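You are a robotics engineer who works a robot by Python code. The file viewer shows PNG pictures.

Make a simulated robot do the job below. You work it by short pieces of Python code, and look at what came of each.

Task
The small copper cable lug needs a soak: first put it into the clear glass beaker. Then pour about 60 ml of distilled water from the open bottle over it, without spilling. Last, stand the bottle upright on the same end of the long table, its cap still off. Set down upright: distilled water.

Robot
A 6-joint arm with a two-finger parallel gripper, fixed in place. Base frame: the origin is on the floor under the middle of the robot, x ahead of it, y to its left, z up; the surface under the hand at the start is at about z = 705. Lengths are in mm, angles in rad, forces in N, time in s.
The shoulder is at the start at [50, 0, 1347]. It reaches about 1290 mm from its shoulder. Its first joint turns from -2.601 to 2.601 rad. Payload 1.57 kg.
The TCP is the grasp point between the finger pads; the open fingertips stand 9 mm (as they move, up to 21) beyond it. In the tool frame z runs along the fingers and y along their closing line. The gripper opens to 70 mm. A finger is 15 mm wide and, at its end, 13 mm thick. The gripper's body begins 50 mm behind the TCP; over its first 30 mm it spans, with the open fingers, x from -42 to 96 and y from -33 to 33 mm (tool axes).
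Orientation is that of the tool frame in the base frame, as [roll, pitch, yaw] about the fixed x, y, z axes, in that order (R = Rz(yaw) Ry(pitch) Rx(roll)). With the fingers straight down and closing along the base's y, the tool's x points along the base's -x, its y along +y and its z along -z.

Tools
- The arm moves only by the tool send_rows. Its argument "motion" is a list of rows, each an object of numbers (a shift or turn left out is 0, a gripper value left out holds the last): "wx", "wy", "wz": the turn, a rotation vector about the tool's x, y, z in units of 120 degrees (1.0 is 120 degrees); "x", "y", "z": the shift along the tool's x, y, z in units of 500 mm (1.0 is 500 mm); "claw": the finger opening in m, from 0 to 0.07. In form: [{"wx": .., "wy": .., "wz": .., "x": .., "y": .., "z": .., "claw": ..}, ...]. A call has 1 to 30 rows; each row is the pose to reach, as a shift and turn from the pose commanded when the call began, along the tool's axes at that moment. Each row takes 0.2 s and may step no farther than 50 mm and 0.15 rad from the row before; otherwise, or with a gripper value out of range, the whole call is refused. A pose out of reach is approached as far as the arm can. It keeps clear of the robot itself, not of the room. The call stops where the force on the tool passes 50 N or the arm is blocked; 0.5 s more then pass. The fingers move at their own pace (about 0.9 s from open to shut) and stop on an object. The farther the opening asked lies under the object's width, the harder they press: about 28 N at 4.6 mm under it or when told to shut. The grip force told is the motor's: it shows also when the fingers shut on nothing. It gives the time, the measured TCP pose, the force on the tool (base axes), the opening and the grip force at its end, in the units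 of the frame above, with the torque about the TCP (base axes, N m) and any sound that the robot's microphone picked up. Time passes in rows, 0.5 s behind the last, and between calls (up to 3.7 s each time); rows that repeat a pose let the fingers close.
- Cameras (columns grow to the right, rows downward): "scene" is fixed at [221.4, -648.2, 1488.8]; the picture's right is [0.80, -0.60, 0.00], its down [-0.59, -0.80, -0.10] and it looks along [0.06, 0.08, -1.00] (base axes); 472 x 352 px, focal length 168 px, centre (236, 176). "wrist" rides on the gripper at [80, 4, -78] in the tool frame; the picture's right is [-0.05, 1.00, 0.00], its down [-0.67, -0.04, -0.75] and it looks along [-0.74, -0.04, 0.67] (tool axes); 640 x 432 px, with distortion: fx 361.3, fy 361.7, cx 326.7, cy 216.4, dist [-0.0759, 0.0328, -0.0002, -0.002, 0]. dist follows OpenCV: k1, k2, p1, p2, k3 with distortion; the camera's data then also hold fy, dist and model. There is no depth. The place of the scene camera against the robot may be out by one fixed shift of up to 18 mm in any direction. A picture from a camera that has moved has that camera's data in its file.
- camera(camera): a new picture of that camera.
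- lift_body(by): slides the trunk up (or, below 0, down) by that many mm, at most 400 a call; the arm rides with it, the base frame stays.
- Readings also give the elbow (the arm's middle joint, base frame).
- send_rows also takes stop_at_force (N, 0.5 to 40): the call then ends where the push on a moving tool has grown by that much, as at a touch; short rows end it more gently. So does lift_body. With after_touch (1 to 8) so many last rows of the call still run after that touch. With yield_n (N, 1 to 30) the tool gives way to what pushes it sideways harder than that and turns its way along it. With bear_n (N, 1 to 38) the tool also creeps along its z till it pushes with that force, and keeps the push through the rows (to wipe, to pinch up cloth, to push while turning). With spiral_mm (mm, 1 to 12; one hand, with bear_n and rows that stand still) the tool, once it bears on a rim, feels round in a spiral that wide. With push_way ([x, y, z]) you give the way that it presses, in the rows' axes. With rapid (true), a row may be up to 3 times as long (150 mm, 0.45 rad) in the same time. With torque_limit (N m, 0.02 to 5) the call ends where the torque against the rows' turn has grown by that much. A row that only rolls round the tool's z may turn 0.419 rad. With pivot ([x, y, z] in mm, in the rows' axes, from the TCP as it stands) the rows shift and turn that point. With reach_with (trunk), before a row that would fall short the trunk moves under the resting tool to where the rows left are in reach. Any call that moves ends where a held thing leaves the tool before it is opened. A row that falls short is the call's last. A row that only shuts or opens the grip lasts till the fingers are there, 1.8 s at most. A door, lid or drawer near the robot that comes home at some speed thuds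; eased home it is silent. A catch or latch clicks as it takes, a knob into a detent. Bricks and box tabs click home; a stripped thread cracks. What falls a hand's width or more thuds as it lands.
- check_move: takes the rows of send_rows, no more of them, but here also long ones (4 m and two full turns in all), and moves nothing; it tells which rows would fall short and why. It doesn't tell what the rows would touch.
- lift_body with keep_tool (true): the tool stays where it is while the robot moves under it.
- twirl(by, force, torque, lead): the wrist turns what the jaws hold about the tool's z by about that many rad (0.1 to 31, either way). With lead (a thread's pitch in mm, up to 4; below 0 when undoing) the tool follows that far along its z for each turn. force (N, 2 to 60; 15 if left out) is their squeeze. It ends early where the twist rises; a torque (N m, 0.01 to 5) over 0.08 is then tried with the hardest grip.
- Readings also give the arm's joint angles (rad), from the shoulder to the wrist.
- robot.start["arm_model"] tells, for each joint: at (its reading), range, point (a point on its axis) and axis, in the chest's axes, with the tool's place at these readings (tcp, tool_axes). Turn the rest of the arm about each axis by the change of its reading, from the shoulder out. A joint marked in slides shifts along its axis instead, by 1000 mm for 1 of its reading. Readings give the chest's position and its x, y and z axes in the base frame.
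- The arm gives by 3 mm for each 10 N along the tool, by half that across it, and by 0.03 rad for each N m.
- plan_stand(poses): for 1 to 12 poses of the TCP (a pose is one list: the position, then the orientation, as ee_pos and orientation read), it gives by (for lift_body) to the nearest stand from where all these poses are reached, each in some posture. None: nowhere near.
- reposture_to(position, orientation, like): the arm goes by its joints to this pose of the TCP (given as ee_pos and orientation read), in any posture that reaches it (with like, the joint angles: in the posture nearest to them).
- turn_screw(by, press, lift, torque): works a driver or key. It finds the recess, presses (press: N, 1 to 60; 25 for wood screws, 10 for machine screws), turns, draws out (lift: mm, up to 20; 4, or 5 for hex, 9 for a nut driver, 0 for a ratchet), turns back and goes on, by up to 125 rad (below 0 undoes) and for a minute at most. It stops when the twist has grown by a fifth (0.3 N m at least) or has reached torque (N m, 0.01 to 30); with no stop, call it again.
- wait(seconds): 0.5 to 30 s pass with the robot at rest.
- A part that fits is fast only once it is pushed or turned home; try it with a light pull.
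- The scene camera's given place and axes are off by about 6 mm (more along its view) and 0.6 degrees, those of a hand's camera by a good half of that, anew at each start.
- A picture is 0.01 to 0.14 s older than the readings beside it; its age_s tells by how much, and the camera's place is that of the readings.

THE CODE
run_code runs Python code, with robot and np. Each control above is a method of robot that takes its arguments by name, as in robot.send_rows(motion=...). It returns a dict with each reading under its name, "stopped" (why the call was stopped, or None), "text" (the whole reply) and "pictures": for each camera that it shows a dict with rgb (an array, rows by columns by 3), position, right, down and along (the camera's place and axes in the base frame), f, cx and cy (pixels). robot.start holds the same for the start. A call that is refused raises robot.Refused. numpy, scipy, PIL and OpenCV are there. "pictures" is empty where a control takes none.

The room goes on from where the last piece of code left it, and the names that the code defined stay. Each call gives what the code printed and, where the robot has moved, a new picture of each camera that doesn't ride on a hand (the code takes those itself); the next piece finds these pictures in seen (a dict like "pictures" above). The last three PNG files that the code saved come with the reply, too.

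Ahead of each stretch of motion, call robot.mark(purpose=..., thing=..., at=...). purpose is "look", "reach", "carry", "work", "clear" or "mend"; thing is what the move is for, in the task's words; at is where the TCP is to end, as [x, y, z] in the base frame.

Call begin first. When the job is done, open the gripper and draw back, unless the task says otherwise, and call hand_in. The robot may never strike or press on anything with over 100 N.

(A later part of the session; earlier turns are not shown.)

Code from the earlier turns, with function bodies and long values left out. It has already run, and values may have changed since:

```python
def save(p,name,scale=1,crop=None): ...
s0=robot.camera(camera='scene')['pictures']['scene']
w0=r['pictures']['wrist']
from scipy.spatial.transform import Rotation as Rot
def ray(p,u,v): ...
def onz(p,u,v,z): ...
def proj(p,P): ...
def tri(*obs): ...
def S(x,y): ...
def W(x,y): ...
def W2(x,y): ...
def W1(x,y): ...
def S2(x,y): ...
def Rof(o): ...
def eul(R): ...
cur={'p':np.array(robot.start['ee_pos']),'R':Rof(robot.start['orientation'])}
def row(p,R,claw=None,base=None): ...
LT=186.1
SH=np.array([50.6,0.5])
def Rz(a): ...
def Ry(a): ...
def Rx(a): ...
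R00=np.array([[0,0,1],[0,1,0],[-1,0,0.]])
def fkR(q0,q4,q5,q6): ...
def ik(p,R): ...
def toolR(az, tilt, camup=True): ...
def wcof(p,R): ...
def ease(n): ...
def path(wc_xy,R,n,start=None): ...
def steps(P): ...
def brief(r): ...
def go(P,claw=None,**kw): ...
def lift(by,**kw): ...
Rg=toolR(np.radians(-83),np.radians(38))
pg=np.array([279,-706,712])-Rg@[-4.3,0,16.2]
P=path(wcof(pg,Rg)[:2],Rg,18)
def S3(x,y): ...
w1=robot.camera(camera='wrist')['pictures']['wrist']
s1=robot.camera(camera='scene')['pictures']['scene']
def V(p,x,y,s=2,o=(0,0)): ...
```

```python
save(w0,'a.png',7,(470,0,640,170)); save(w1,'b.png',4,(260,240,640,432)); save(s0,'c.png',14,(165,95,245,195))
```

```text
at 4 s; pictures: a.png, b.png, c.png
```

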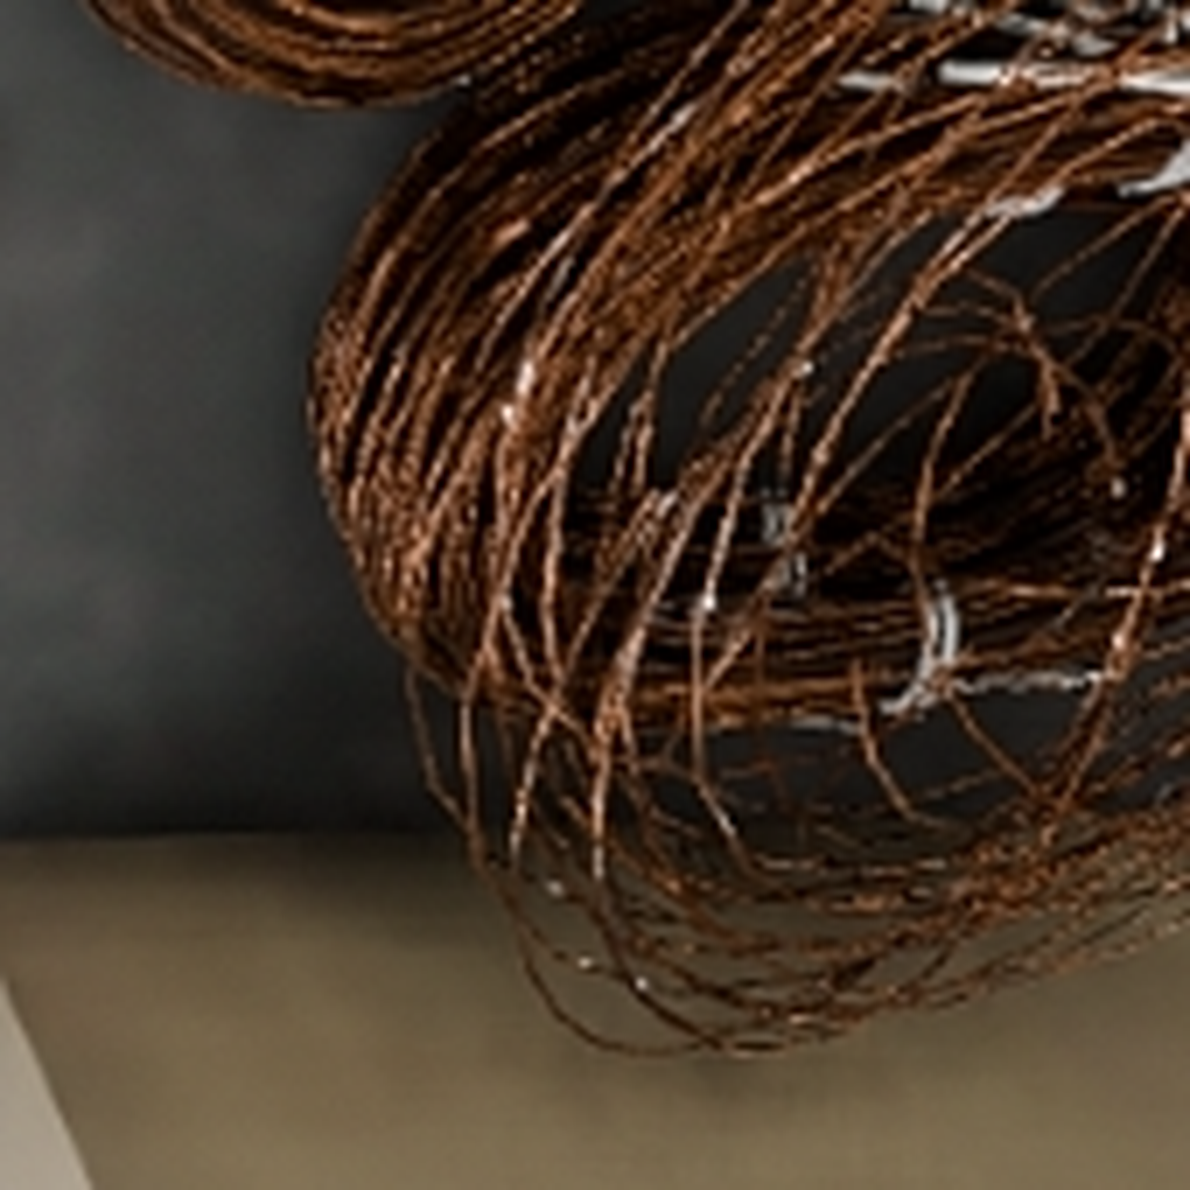

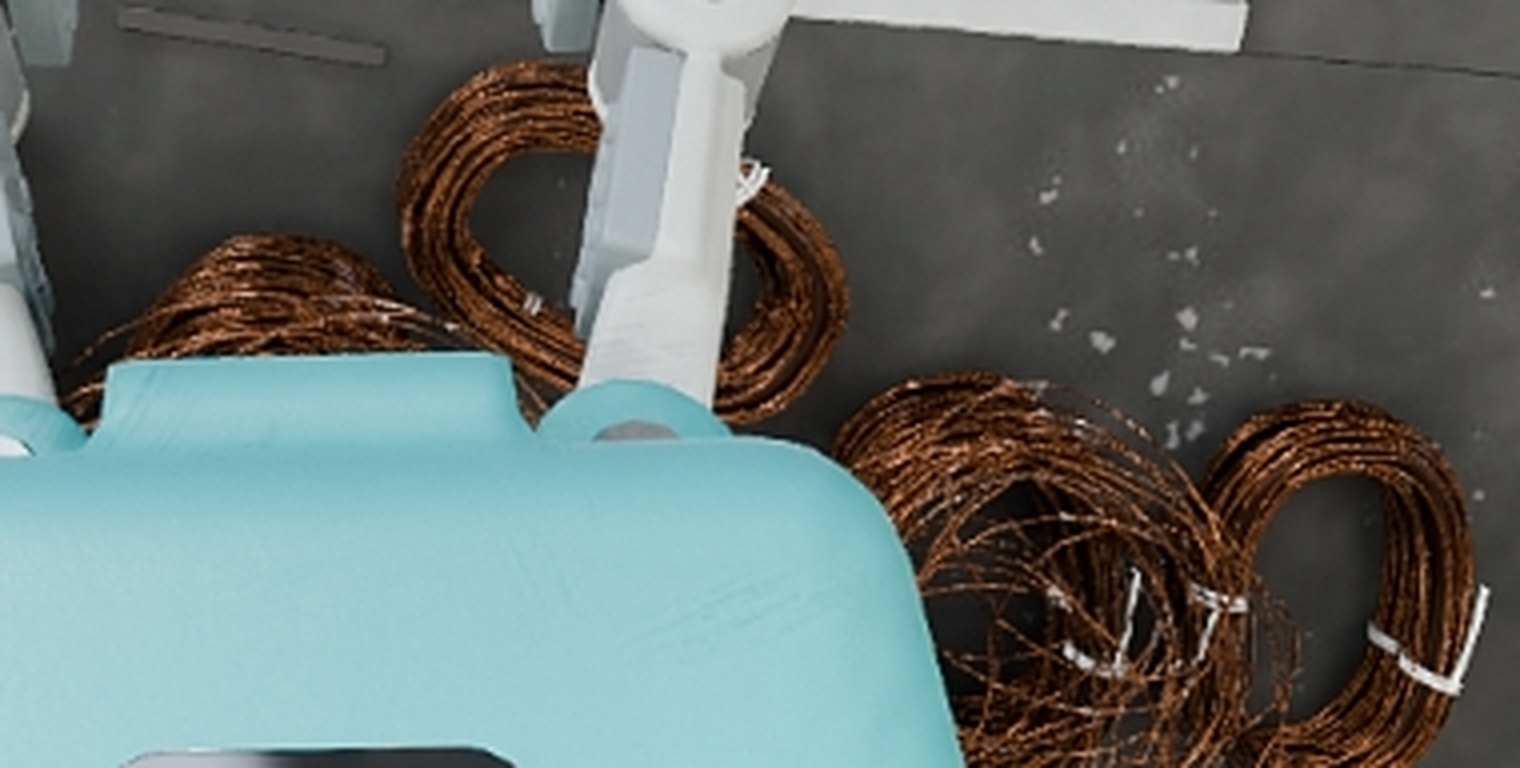

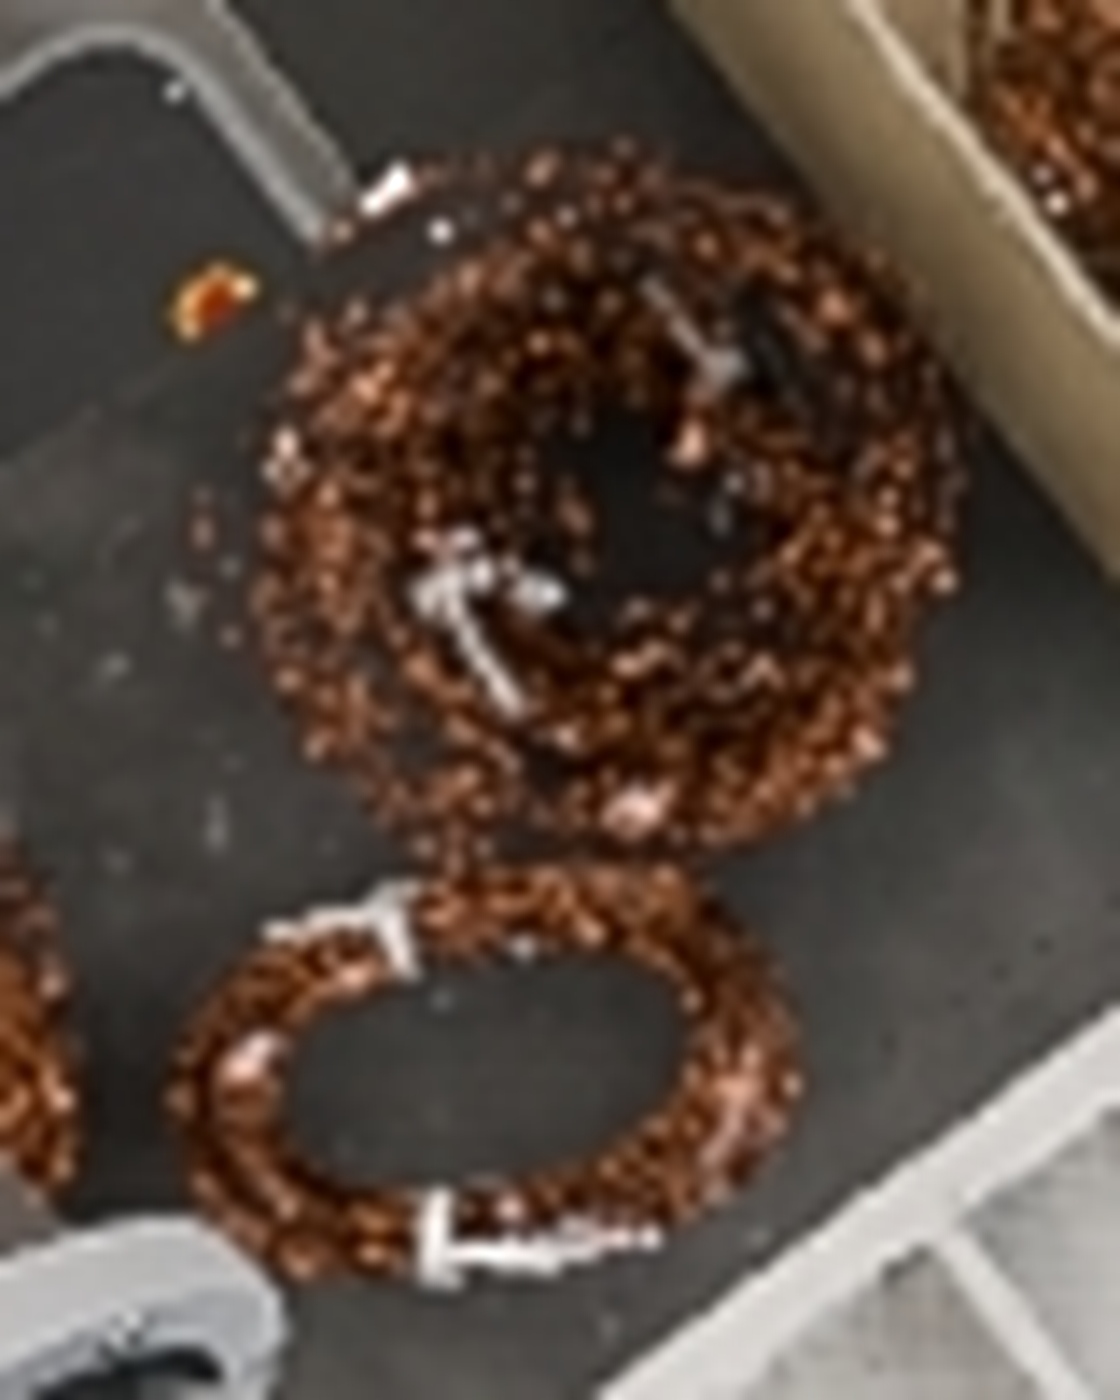

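```python
from scipy.optimize import least_squares
tracks={
'hole':[W2(320,295),V(w1,270,210,12,(315,110)),S(227,630)],
'bend':[W2(745,228),V(w1,295,670,12,(315,110)),S(160,566)],
'st1':[W(560,48),V(w1,717,205),S(230,713)],'st2':[W(432,107),V(w1,683,70),S(369,806)],
'c1':[W(833,320),V(w1,432,446),S(306,250)],'c2':[S(772,838),W(313,340)],
'c3':[V(w1,1241,50,4,(260,240)),V(s1,503,675,3)],
'p1':[W(820,356),V(w1,382,434),S(362,222)],'p2':[W(748,425),V(w1,270,352),S(538,208)],
'p3':[W(698,473),V(w1,180,280),S(680,205)],'p4':[W(789,435),V(w1,253,402),S(515,145)],
'box':[W(899,586),V(w1,51,560),S3(943,268)],
'speck':[W1(324,214),V(w1,807,163,10,(125,0)),S2(395,618)],
'spool':[V(w1,947,162),V(s1,716,734,3)],
'd1':[W(823,177),V(w1,597,432),S(165,402)],'d2':[W(845,10),V(w1,739,444),S(15,513)],
}
def corr(p,x):
    q=dict(p); e=x[:6] if 'dist' in p else x[6:12]
    A=np.stack([p['right'],p['down'],p['along']],1)
    q['position']=p['position']+A@e[:3]; B=A@Rot.from_rotvec(e[3:]).as_matrix()
    q['right'],q['down'],q['along']=B.T; return q
def bundle():
    global CAL,PT
    names=list(tracks); X0=np.concatenate([np.zeros(12)]+[tri(*tracks[n])[0] for n in names])
    def f(x):
        res=[x[:3]/2.5,x[3:6]/0.004,x[6:9]/12,x[9:12]/0.008]
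        for i,n in enumerate(names):
            for p,u,v in tracks[n]: res.append((proj(corr(p,x),x[12+3*i:15+3*i])[0]-[u,v])/0.6)
        return np.concatenate(res)
    sol=least_squares(f,X0,x_scale=np.r_[[1]*3,[.002]*3,[1]*3,[.002]*3,np.ones(len(X0)-12)],loss='soft_l1')
    CAL=sol.x[:12]; PT={n:sol.x[12+3*i:15+3*i] for i,n in enumerate(names)}
    print(CAL.round(4),np.sqrt(np.mean(sol.fun**2)))
    for n in names: print(n,PT[n].round(1))
bundle()
def C(o): return (corr(o[0],CAL),o[1],o[2])
def ctri(*obs): return tri(*[C(o) for o in obs])
A0=lambda x,y:V(w0,x,y,7,(470,0)); B1=lambda x,y:V(w1,x,y,4,(260,240)); C0=lambda x,y:V(s0,x,y,14,(165,95))
print('tie',ctri(A0(935,685),C0(725,365)),ctri(A0(1105,680),C0(650,285)),ctri(A0(940,72),C0(520,712)))
for z in (820,840,860,880,900):
    print(z,'w0 far',onz(*C(A0(760,1055)),z).round(0),'w0 left',onz(*C(A0(465,780)),z).round(0),'w1',onz(*C(B1(270,295)),z).round(0),'scene',[onz(*C(C0(*q)),z).round(0)[:2] for q in [(860,255),(940,360),(780,200),(800,800)]])
```

```text
[-2.8570e-01 -1.7340e-01 -4.6520e-01  1.6000e-03  4.0000e-04  3.0000e-04
 -2.5725e+00  9.4888e+00  7.2871e+00 -5.5000e-03 -1.7000e-03  3.8000e-03] 0.3443876764613588
hole [ 284.6 -755.3  705.7]
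bend [ 275.9 -693.7  711.1]
st1 [ 253.8 -797.9  704.5]
st2 [ 289.7 -899.8  704.5]
c1 [ 462.4 -591.6  762.4]
c2 [  466.3 -1046.    754.6]
c3 [-104.6 -590.3  755.7]
p1 [ 502.5 -598.   762.7]
p2 [ 598.9 -655.8  754.3]
p3 [ 674.  -706.9  752.7]
p4 [ 611.1 -615.   758.7]
box [ 658.3 -529.1  905.8]
speck [ 489.7 -898.8  756.1]
spool [  85.2 -838.5  743.5]
d1 [ 333.7 -613.3  756.6]
d2 [ 222.  -612.1  755.2]
tie (array([ 319. , -376. ,  823.9]), [1.5, 1.5]) (array([ 316.1, -346.4,  827.9]), [0.2, 0.2]) (array([ 213.2, -423.7,  818.9]), [1.0, 1.0])
820 w0 far [ 407. -365.  820.] w0 left [ 338. -455.  820.] w1 [ 276. -484.  820.] scene [array([ 372., -372.]), array([ 372., -412.]), array([ 363., -345.]), array([ 262., -492.])]
840 w0 far [ 391. -382.  840.] w0 left [ 325. -467.  840.] w1 [ 276. -493.  840.] scene [array([ 367., -381.]), array([ 367., -419.]), array([ 359., -354.]), array([ 260., -497.])]
860 w0 far [ 375. -399.  860.] w0 left [ 312. -480.  860.] w1 [ 276. -503.  860.] scene [array([ 362., -389.]), array([ 362., -427.]), array([ 354., -364.]), array([ 259., -502.])]
880 w0 far [ 359. -416.  880.] w0 left [ 300. -493.  880.] w1 [ 276. -512.  880.] scene [array([ 358., -398.]), array([ 357., -434.]), array([ 350., -373.]), array([ 257., -507.])]
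900 w0 far [ 343. -433.  900.] w0 left [ 287. -505.  900.] w1 [ 276. -522.  900.] scene [array([ 353., -407.]), array([ 353., -441.]), array([ 345., -382.]), array([ 256., -512.])]
at 4 s; pictures: none, as the robot has not moved
```

```python
def armcoords(p,pix,q0):
    a=np.array([np.cos(-q0),np.sin(-q0),0]); l=np.array([-a[1],a[0],0])
    o,d=ray(*C(V(p,*pix,3))); o=o-[50.6,0.5,1346.5]
    return np.array([o@a,o@l,o[2]]),np.array([d@a,d@l,d[2]])
E=[armcoords(s0,q,1.435) for q in [(220,700),(370,510),(470,500)]]
for o,d in E: print(o.round(0),[(z,(o+d*(z-o[2])/d[2]).round(0)[:2]) for z in (40,30,-30,-40)])
def miss(o,d): return abs(o[1]*d[2]-o[2]*d[1])/np.hypot(d[1],d[2]), (o+d*(-(o[1:]@d[1:])/(d[1:]@d[1:])))[0]
for n,p,q,q0 in [('ringR',s0,(552,565),1.435),('ringL',s0,(262,770),1.435),('bodyR',s0,(620,660),1.435),('bodyL',s0,(380,870),1.435),('darkR',s0,(285,268),1.435),('darkR2',s0,(130,70),1.435),('ring1',s1,(400,252),1.222),('dark1',s1,(232,150),1.222),('tube1',s1,(300,170),1.222),('dark2',s1,(90,85),1.222)]:
    print(n,np.round(miss(*armcoords(p,q,q0)),0))
# wire silhouettes
for z in (830,845,860,875,890):
    print(z,'w1',[onz(*C(B1(*q)),z).round(0)[:2].tolist() for q in [(100,345),(200,300),(330,298),(450,325),(530,385)]])
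    print('   w0',[onz(*C(A0(*q)),z).round(0)[:2].tolist() for q in [(640,1050),(490,890),(465,740),(520,380),(680,120),(750,0)]])
    print('   sc',[onz(*C(C0(*q)),z).round(0)[:2].tolist() for q in [(450,860),(320,750),(260,600),(200,520),(290,340)]])
```

```text
[670.  73. 134.] [(40, array([623.,  -6.])), (30, array([619., -15.])), (-30, array([589., -66.])), (-40, array([584., -74.]))]
[670.  73. 134.] [(40, array([616.,  36.])), (30, array([611.,  32.])), (-30, array([576.,   9.])), (-40, array([571.,   5.]))]
[670.  73. 134.] [(40, array([628.,  51.])), (30, array([624.,  49.])), (-30, array([597.,  34.])), (-40, array([593.,  32.]))]
ringR [ 44. 637.]
ringL [ 33. 632.]
bodyR [ 40. 669.]
bodyL [ 29. 665.]
darkR [ 48. 516.]
darkR2 [ 56. 434.]
ring1 [ 41. 540.]
dark1 [ 42. 478.]
tube1 [ 36. 499.]
dark2 [ 49. 429.]
830 w1 [[335.0, -463.0], [301.0, -484.0], [254.0, -490.0], [211.0, -483.0], [179.0, -462.0]]
   w0 [[397.0, -400.0], [356.0, -447.0], [323.0, -464.0], [255.0, -479.0], [215.0, -470.0], [199.0, -466.0]]
   sc [[172.0, -449.0], [161.0, -402.0], [172.0, -356.0], [172.0, -327.0], [224.0, -299.0]]
845 w1 [[334.0, -471.0], [300.0, -492.0], [255.0, -497.0], [213.0, -490.0], [182.0, -470.0]]
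   w0 [[385.0, -412.0], [346.0, -457.0], [314.0, -473.0], [249.0, -488.0], [210.0, -479.0], [194.0, -476.0]]
   sc [[173.0, -454.0], [162.0, -408.0], [173.0, -363.0], [173.0, -334.0], [223.0, -307.0]]
860 w1 [[332.0, -479.0], [299.0, -499.0], [256.0, -504.0], [215.0, -498.0], [185.0, -478.0]]
   w0 [[373.0, -423.0], [335.0, -467.0], [304.0, -483.0], [242.0, -497.0], [205.0, -488.0], [189.0, -485.0]]
   sc [[174.0, -459.0], [163.0, -413.0], [174.0, -370.0], [174.0, -342.0], [223.0, -315.0]]
875 w1 [[330.0, -487.0], [298.0, -506.0], [256.0, -511.0], [217.0, -505.0], [188.0, -486.0]]
   w0 [[361.0, -435.0], [325.0, -477.0], [295.0, -492.0], [235.0, -506.0], [199.0, -497.0], [184.0, -494.0]]
   sc [[175.0, -464.0], [165.0, -419.0], [175.0, -377.0], [175.0, -349.0], [223.0, -323.0]]
890 w1 [[328.0, -495.0], [298.0, -513.0], [257.0, -518.0], [219.0, -512.0], [192.0, -494.0]]
   w0 [[349.0, -447.0], [314.0, -487.0], [286.0, -502.0], [228.0, -515.0], [194.0, -507.0], [180.0, -504.0]]
   sc [[176.0, -468.0], [166.0, -425.0], [176.0, -383.0], [176.0, -357.0], [223.0, -331.0]]
at 4 s; pictures: none, as the robot has not moved
```

```python
Rg=toolR(np.radians(-83),np.radians(18))
dl=PT['hole']-PT['bend']; dl[2]=0; dl/=np.linalg.norm(dl)
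Cg=PT['bend']+dl*9; Cg[2]=711.5
pg=Cg-Rg@[-1,0,16.5]
print(pg,ik(pg,Rg))
P=path(wcof(pg,Rg)[:2],Rg,5); print(steps(P))
robot.mark(purpose='reach',thing='copper cable lug',at=pg.tolist())
r=go(P,claw=30)
def wcam(): return robot.camera(camera='wrist')['pictures']['wrist']
w2=wcam(); save(w2,'a.png',2); save(w2,'b.png',7,(255,190,425,345))
```

```text
[ 276.63974028 -698.54211351  727.50144951] {'q0': np.float64(1.242), 'r': np.float64(678.3), 'wc': array([ 269.6, -641.5,  904.5]), 'q4': np.float64(-0.067), 'q5': np.float64(-1.264), 'q6': np.float64(-2.925)}
(np.float64(8.274986392339818), 0.09454834148189589)
{'stopped': None, 't': 5.5, 'ee_pos': [276.6, -699.3, 1168.8], 'orientation': [3.139, -0.311, -1.449], 'wrist_force': [-0.5, 0.1, 0.5], 'moment': [0.0, 0.0, 0.03], 'finger_gap': 29.5, 'grip_force': 0.0, 'joint angles': [1.241, 0.0, 0.087, 0.112, -0.068, -1.265, -2.922], "joints allow a turn about the tool's z of": [5.934, 0.0], 'trunk travel left (down, up)': [-842.0, 128.0], 'chest position': [0.7, 0.5, 1346.4]}
cmd [ 276.6 -698.5 1169.2] err [-0.  -0.8 -0.4] [-0.0027 -0.0032  0.0004]
at 5 s; pictures: scene, a.png, b.png
```

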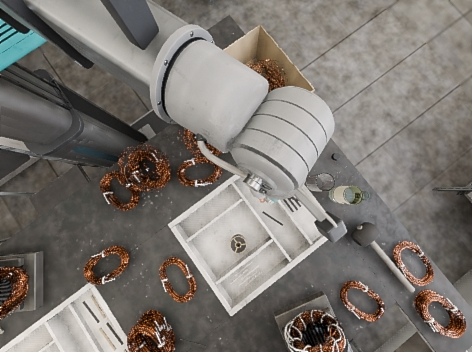

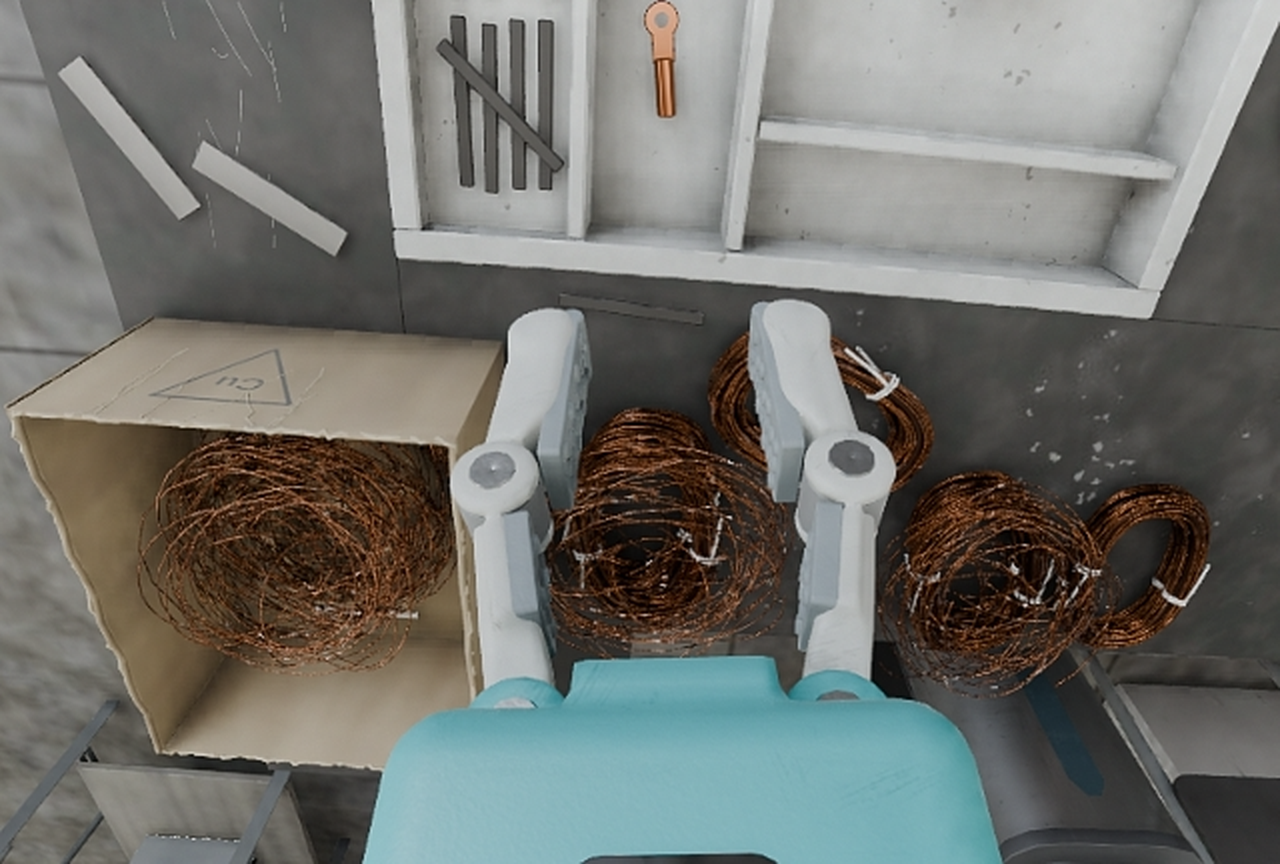

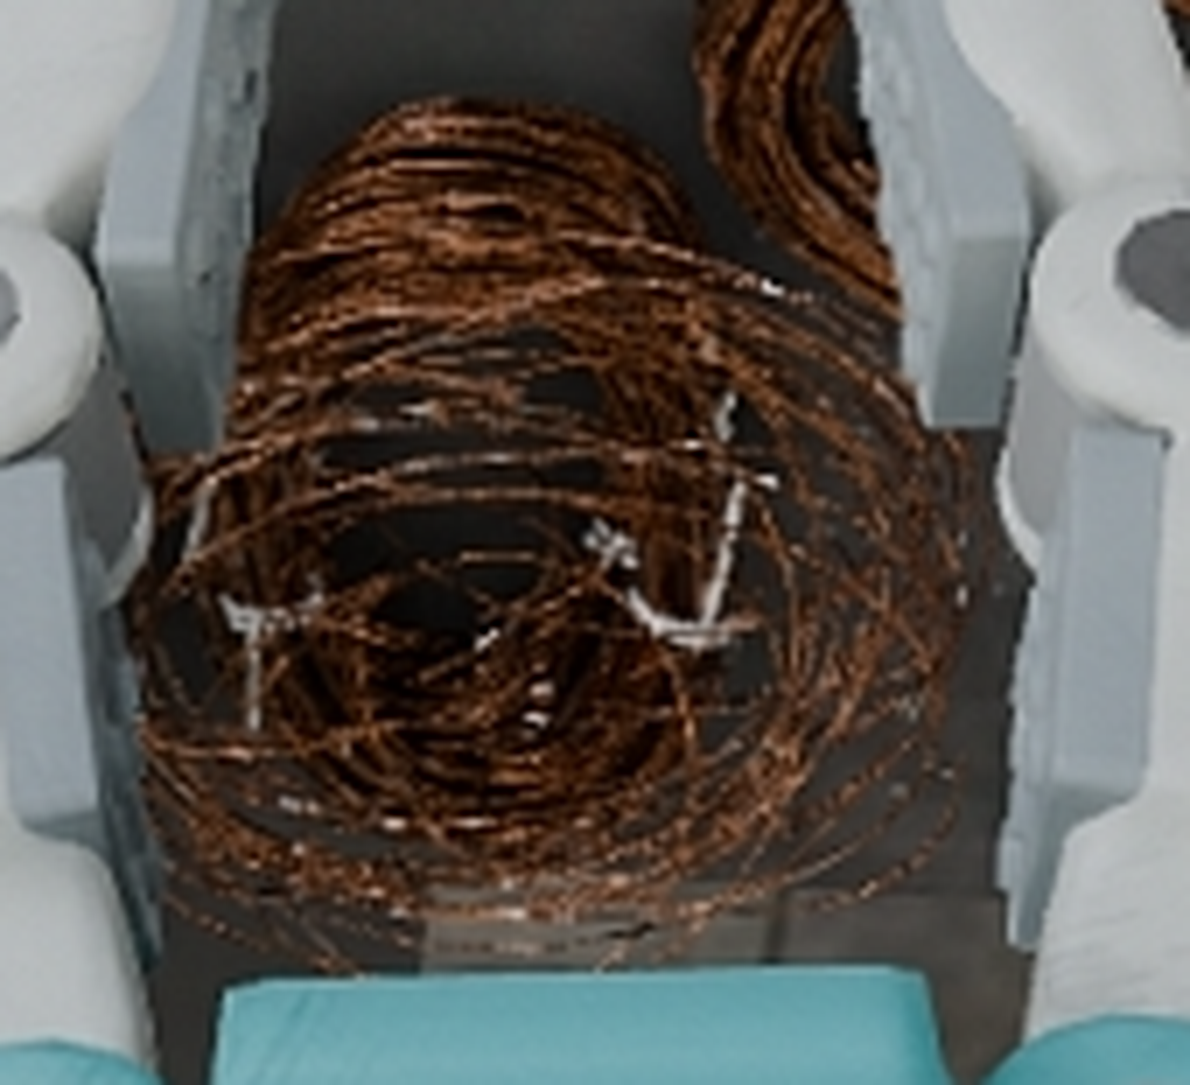

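```python
r=lift(-385)
w3=wcam(); save(w3,'a.png',2)
s3=robot.camera(camera='scene')['pictures']['scene']; save(s3,'b.png',6,(130,70,370,250))
```

```text
{'stopped': None, 't': 10.2, 'ee_pos': [277.2, -699.0, 784.9], 'orientation': [-3.141, -0.315, -1.45], 'wrist_force': [0.5, -1.3, -0.3], 'moment': [0.04, 0.0, 0.01], 'finger_gap': 29.5, 'grip_force': 0.1, 'joint angles': [1.241, 0.0, 0.087, 0.112, -0.068, -1.264, -2.922], 'trunk travel left (down, up)': [-457.0, 513.0], 'chest position': [0.5, -0.2, 961.5]}
cmd [ 276.6 -698.5  784.2] err [ 0.6 -0.5  0.7]
at 10 s; pictures: scene, a.png, b.png
```

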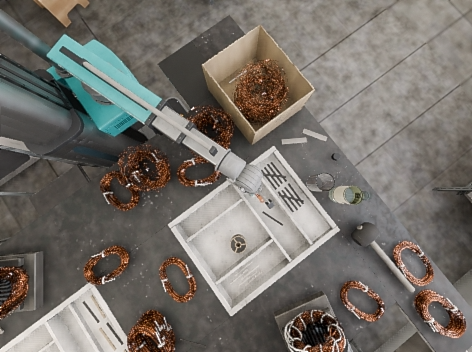

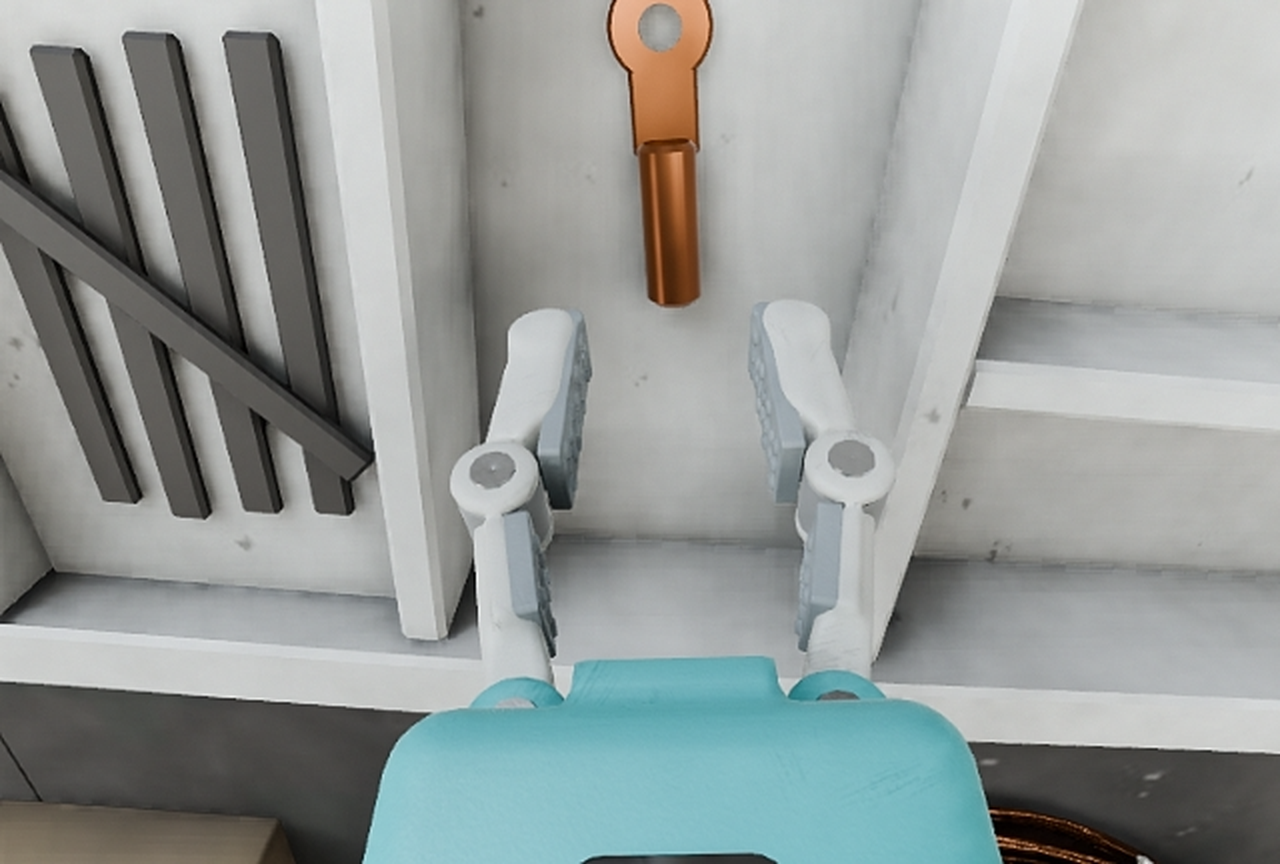

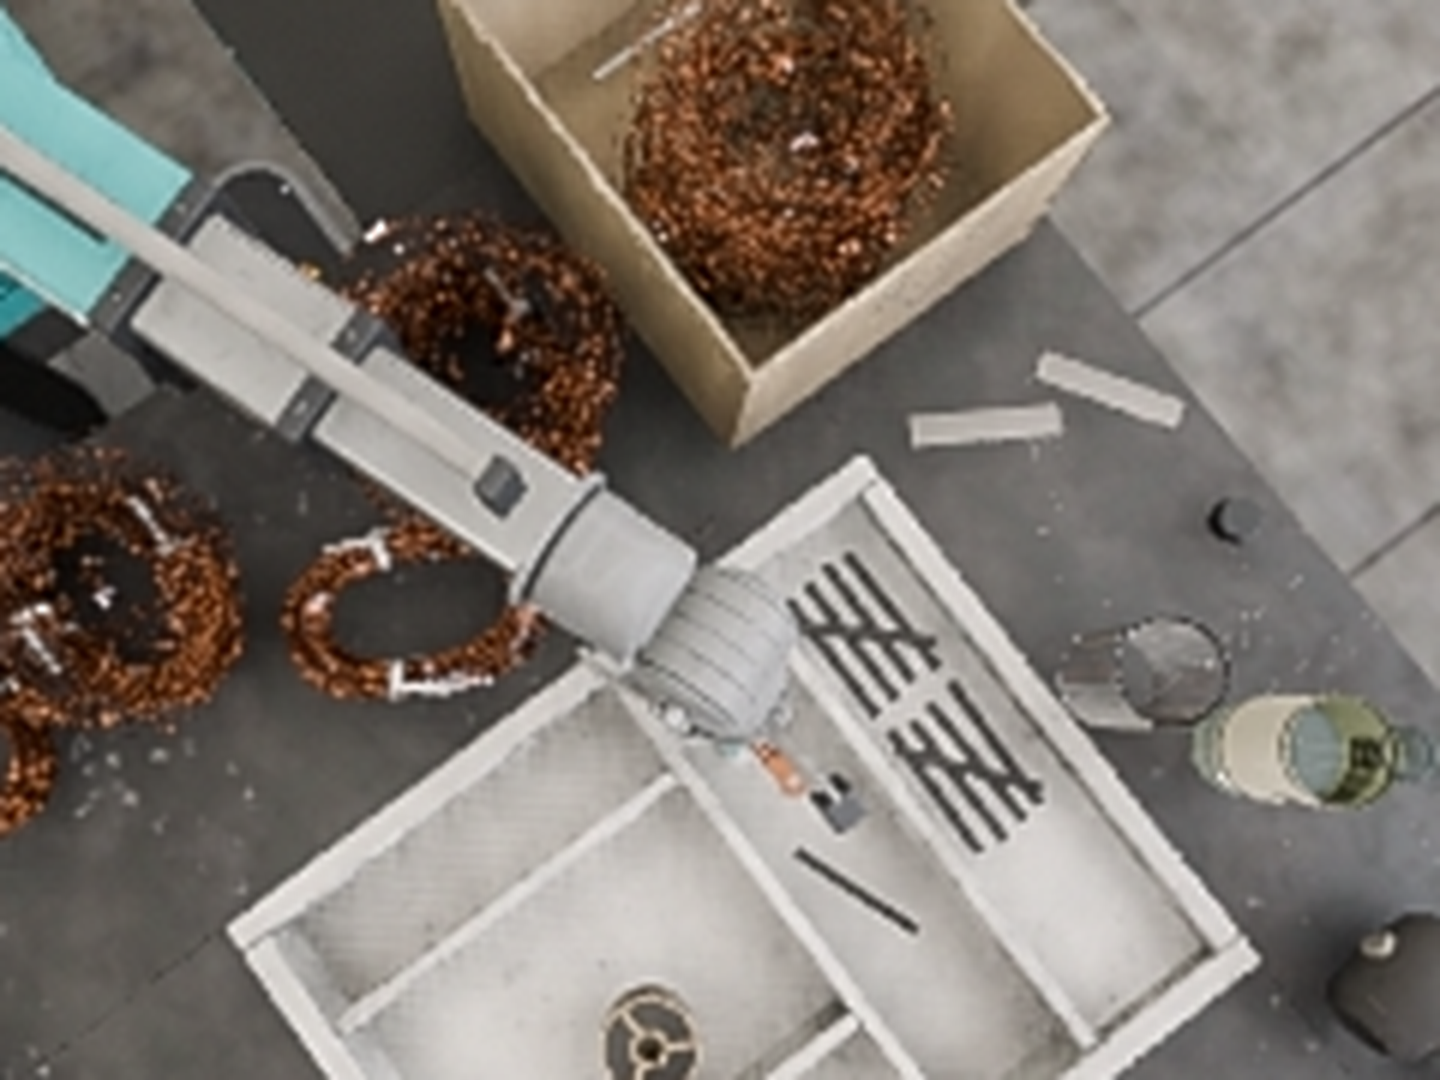

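```python
tracks['hole']+=[V(w2,661,20),V(w3,660,27)]
tracks['d1']+=[V(w2,577,238),V(w3,423,640)]
tracks['c1']+=[V(w2,396,258)];tracks['c3']+=[V(w2,1150,319)]
tracks['p1']+=[V(w2,342,244)];tracks['p2']+=[V(w2,198,154)];tracks['p3']+=[V(w2,69,65)];tracks['p4']+=[V(w2,190,213)]
tracks['k1']=[V(w2,458,16),V(w3,57,46),V(w1,506,248)]
tracks['k2']=[V(w2,517,19),V(w3,149,32),V(w1,555,252)]
tracks['k3']=[V(w2,546,20),V(w3,250,32),V(w1,578,252)]
tracks['k1']=[V(w2,489,24),V(w3,57,46),V(w1,531,254)]
tracks['dot']=[V(w2,1029,175),V(w3,0,0)][:1]+[V(w2,1029,175)]; del tracks['dot']
bundle()
for q,z in [((668,143),715),((673,303),712),((640,215),711.5),((699,215),711.5),((608,22),707),((713,22),707)]: print(q,onz(*C(V(w3,*q)),z).round(1))
# fingertips in tool frame
def toolcam(p,r):
    q=corr(p,CAL); R=Rof(r['orientation']); q['position']=R.T@(q['position']-r['ee_pos'])
    for k in('right','down','along'): q[k]=R.T@q[k]
    return q
TC=toolcam(w3,r); print(TC['position'])
def ony(p,u,v,y):
    o,d=ray(p,u,v); return (o+d*(y-o[1])/d[1]).round(1)
def onx(p,u,v,x):
    o,d=ray(p,u,v); return (o+d*(x-o[0])/d[0]).round(1)
for q in [(580,311),(755,304),(562,455),(783,447)]: print(q,onx(*V(TC,*q),7.5))
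for q in [(572,508),(777,502)]: print(q,onx(*V(TC,*q),-7.5))
for q in [(451,480),(895,465),(491,468),(850,457),(336,538),(1015,518)]: print(q,onx(*V(TC,*q),9))
save(w3,'a.png',6,(215,60,455,270))
```

```text
[-7.87200e-01 -3.13000e-01 -1.10488e+01 -5.10000e-03  7.00000e-03
 -6.90000e-03 -6.08200e+00  9.53250e+00 -3.09980e+00 -5.60000e-03
 -3.00000e-03 -3.00000e-03] 0.6327286573028316
hole [ 280.8 -753.8  713.5]
bend [ 272.5 -692.1  716. ]
st1 [ 251.1 -797.2  710. ]
st2 [ 288.1 -899.1  710.5]
c1 [ 460.7 -587.2  766.6]
c2 [  465.3 -1043.3   764. ]
c3 [-105.8 -592.3  772.6]
p1 [ 499.9 -594.2  768.2]
p2 [ 595.1 -651.2  763.5]
p3 [ 668.6 -702.1  764.1]
p4 [ 608.1 -610.3  766.9]
box [ 656.6 -523.8  913.1]
speck [ 488.3 -895.8  764.2]
spool [  81.6 -839.7  749.5]
d1 [ 330.8 -610.1  759.6]
d2 [ 217.5 -610.2  759.1]
k1 [ 393.6 -743.4  743.9]
k2 [ 375.  -747.   744.5]
k3 [ 356.5 -748.1  743.3]
(668, 143) [ 276.9 -729.8  715. ]
(673, 303) [ 272.2 -689.7  712. ]
(640, 215) [ 282.3 -711.8  711.5]
(699, 215) [ 267.8 -713.   711.5]
(608, 22) [ 292.6 -753.7  707. ]
(713, 22) [ 268.9 -755.6  707. ]
[ 87.22085561   4.29089399 -84.43244774]
(580, 311) [  7.5 -12.3  15.1]
(755, 304) [ 7.5 18.3 15.4]
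(562, 455) [  7.5 -12.6 -17.6]
(783, 447) [  7.5  19.3 -17.3]
(572, 508) [ -7.5 -13.3 -16.2]
(777, 502) [ -7.5  19.8 -16.1]
(451, 480) [  9.  -27.6 -22.8]
(895, 465) [  9.   34.  -22.4]
(491, 468) [  9.  -22.2 -20.8]
(850, 457) [  9.   28.1 -20.7]
(336, 538) [  9.  -41.5 -32.1]
(1015, 518) [  9.   47.8 -31.8]
at 10 s; pictures: a.png
```

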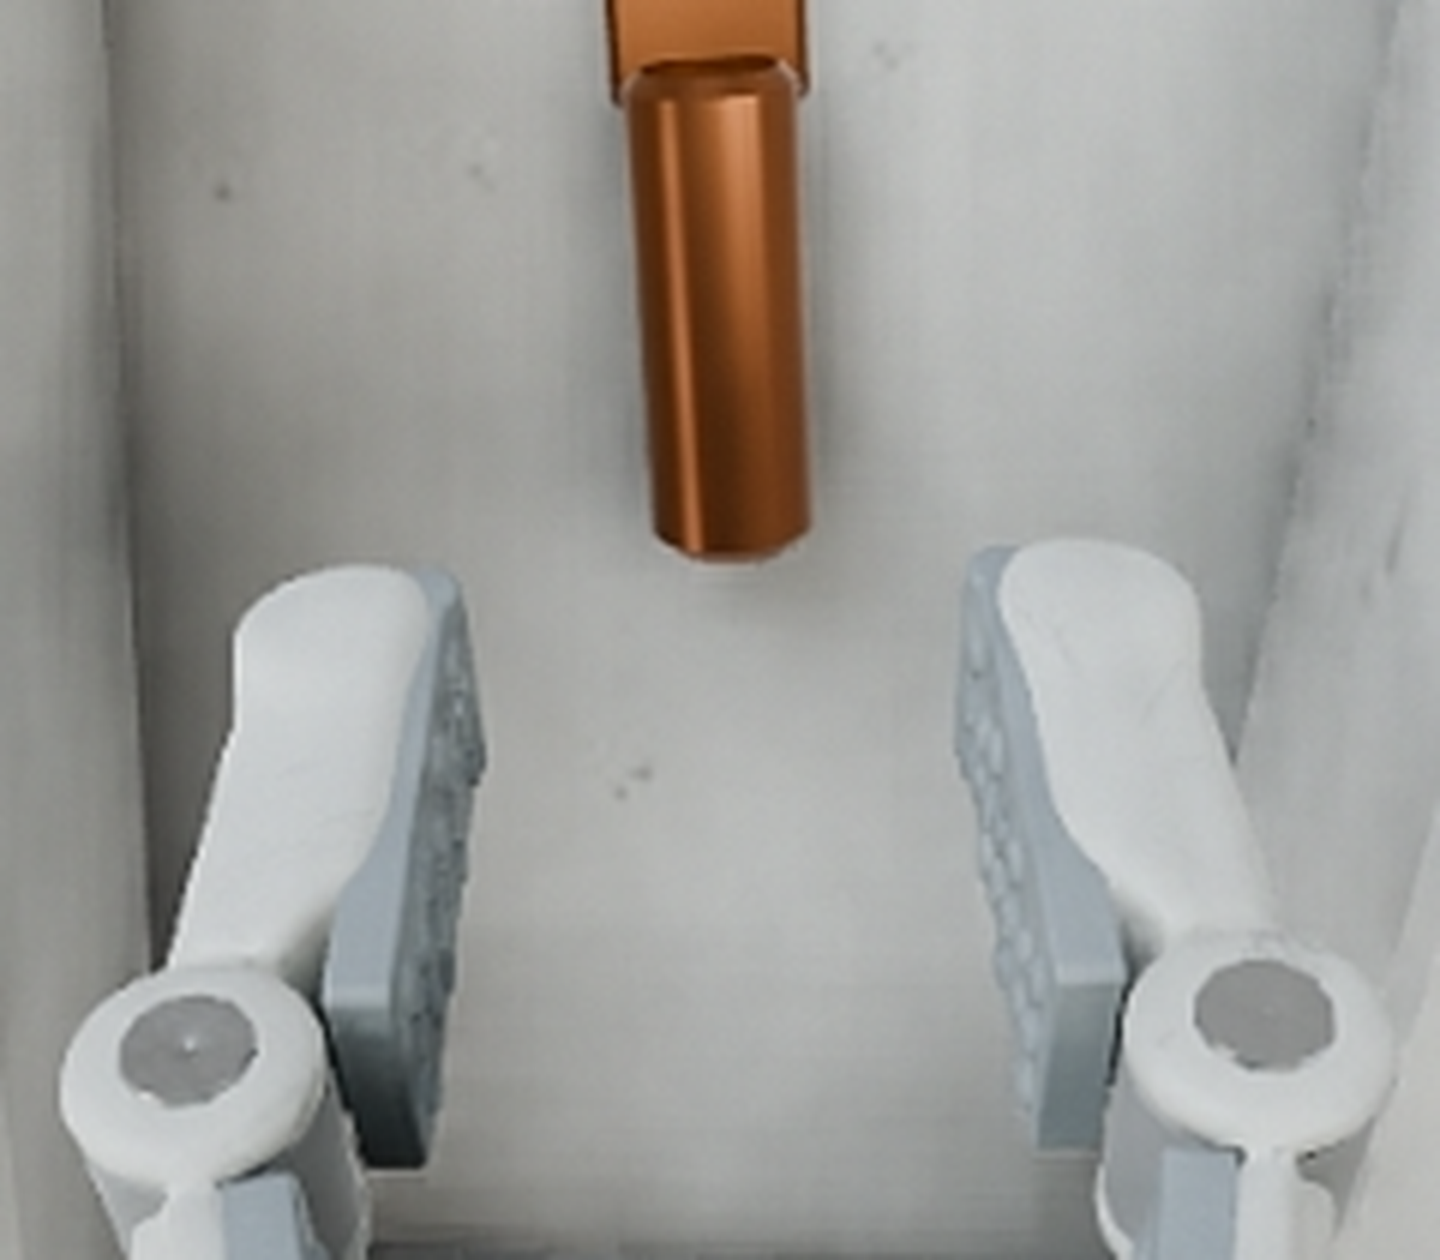

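```python
for n in tracks: print(n,[(proj(corr(p,CAL),PT[n])[0]-[u,v]).round(1).tolist() for p,u,v in tracks[n]])
Rm=Rof(r['orientation'])
TC0=dict(w3); TC0['position']=Rm.T@(w3['position']-r['ee_pos'])
for k in('right','down','along'): TC0[k]=Rm.T@w3[k]
print({k:TC0[k] for k in('position','right','down','along')})
R0_=Rof(robot.start['orientation']); print(R0_.T@(w0['position']-robot.start['ee_pos']),R0_.T@w0['along'],R0_.T@w0['right'])
R2_=Rof([3.139,-0.311,-1.449]); print(R2_.T@(w2['position']-[276.6,-699.3,1168.8]),R2_.T@w2['along'],R2_.T@w2['right'])
save(w2,'a.png',8,(190,0,380,140)); save(w1,'b.png',8,(205,100,390,235))
```

```text
hole [[0.1, 0.0], [0.5, 0.1], [-0.1, 0.3], [0.2, 0.2], [-0.2, -0.1]]
bend [[-0.0, 0.0], [0.1, -0.1], [0.0, -0.3]]
st1 [[0.1, -0.0], [0.0, -0.1], [-0.0, -0.1]]
st2 [[-0.1, 0.0], [0.0, 0.1], [0.2, 0.0]]
c1 [[-0.3, -0.0], [-0.2, 0.3], [0.0, 0.0], [0.2, -0.0]]
c2 [[0.2, 0.6], [0.2, -0.0]]
c3 [[-0.2, 0.4], [0.2, 0.0], [0.2, -0.2]]
p1 [[-0.5, -0.2], [0.4, -0.1], [0.1, 0.0], [-0.4, 0.7]]
p2 [[0.5, 0.1], [0.1, -0.1], [-0.4, -0.1], [-0.1, -0.2]]
p3 [[-0.1, 0.0], [0.1, -0.0], [-0.5, -0.3], [-0.1, -0.0]]
p4 [[0.1, 0.1], [-0.1, -0.1], [-0.3, -0.2], [0.1, -0.1]]
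box [[-1.4, -0.2], [0.0, 1.0], [0.4, 0.2]]
speck [[0.4, -0.1], [0.0, -0.3], [-0.1, 0.1]]
spool [[-0.0, 0.1], [0.1, 0.2]]
d1 [[0.2, -0.2], [-0.1, -0.3], [-0.4, 0.1], [-0.5, -0.2], [0.1, 0.1]]
d2 [[-0.1, -0.0], [0.1, 0.1], [0.3, -0.4]]
k1 [[-0.2, 0.0], [-0.0, -0.0], [0.3, 0.1]]
k2 [[-0.2, 0.5], [0.0, -0.1], [0.2, -0.3]]
k3 [[-0.4, 0.2], [0.0, -0.0], [0.5, -0.0]]
{'position': array([ 78.7345435 ,   4.62280274, -77.31346167]), 'right': array([-0.05472466,  0.9985844 , -0.00117512]), 'down': array([-0.66440139, -0.03729841, -0.74634445]), 'along': array([-0.74535206, -0.04005147,  0.66554769])}
[ 80.91452324   3.68177646 -79.68315036] [-0.74236762 -0.04038711  0.66876675] [-5.43899290e-02  9.98514735e-01 -1.37383185e-04]
[ 79.76776556   5.23214036 -78.96567789] [-0.74337957 -0.04138677  0.66754105] [-0.05450915  0.99854243  0.00124397]
at 10 s; pictures: a.png, b.png
```

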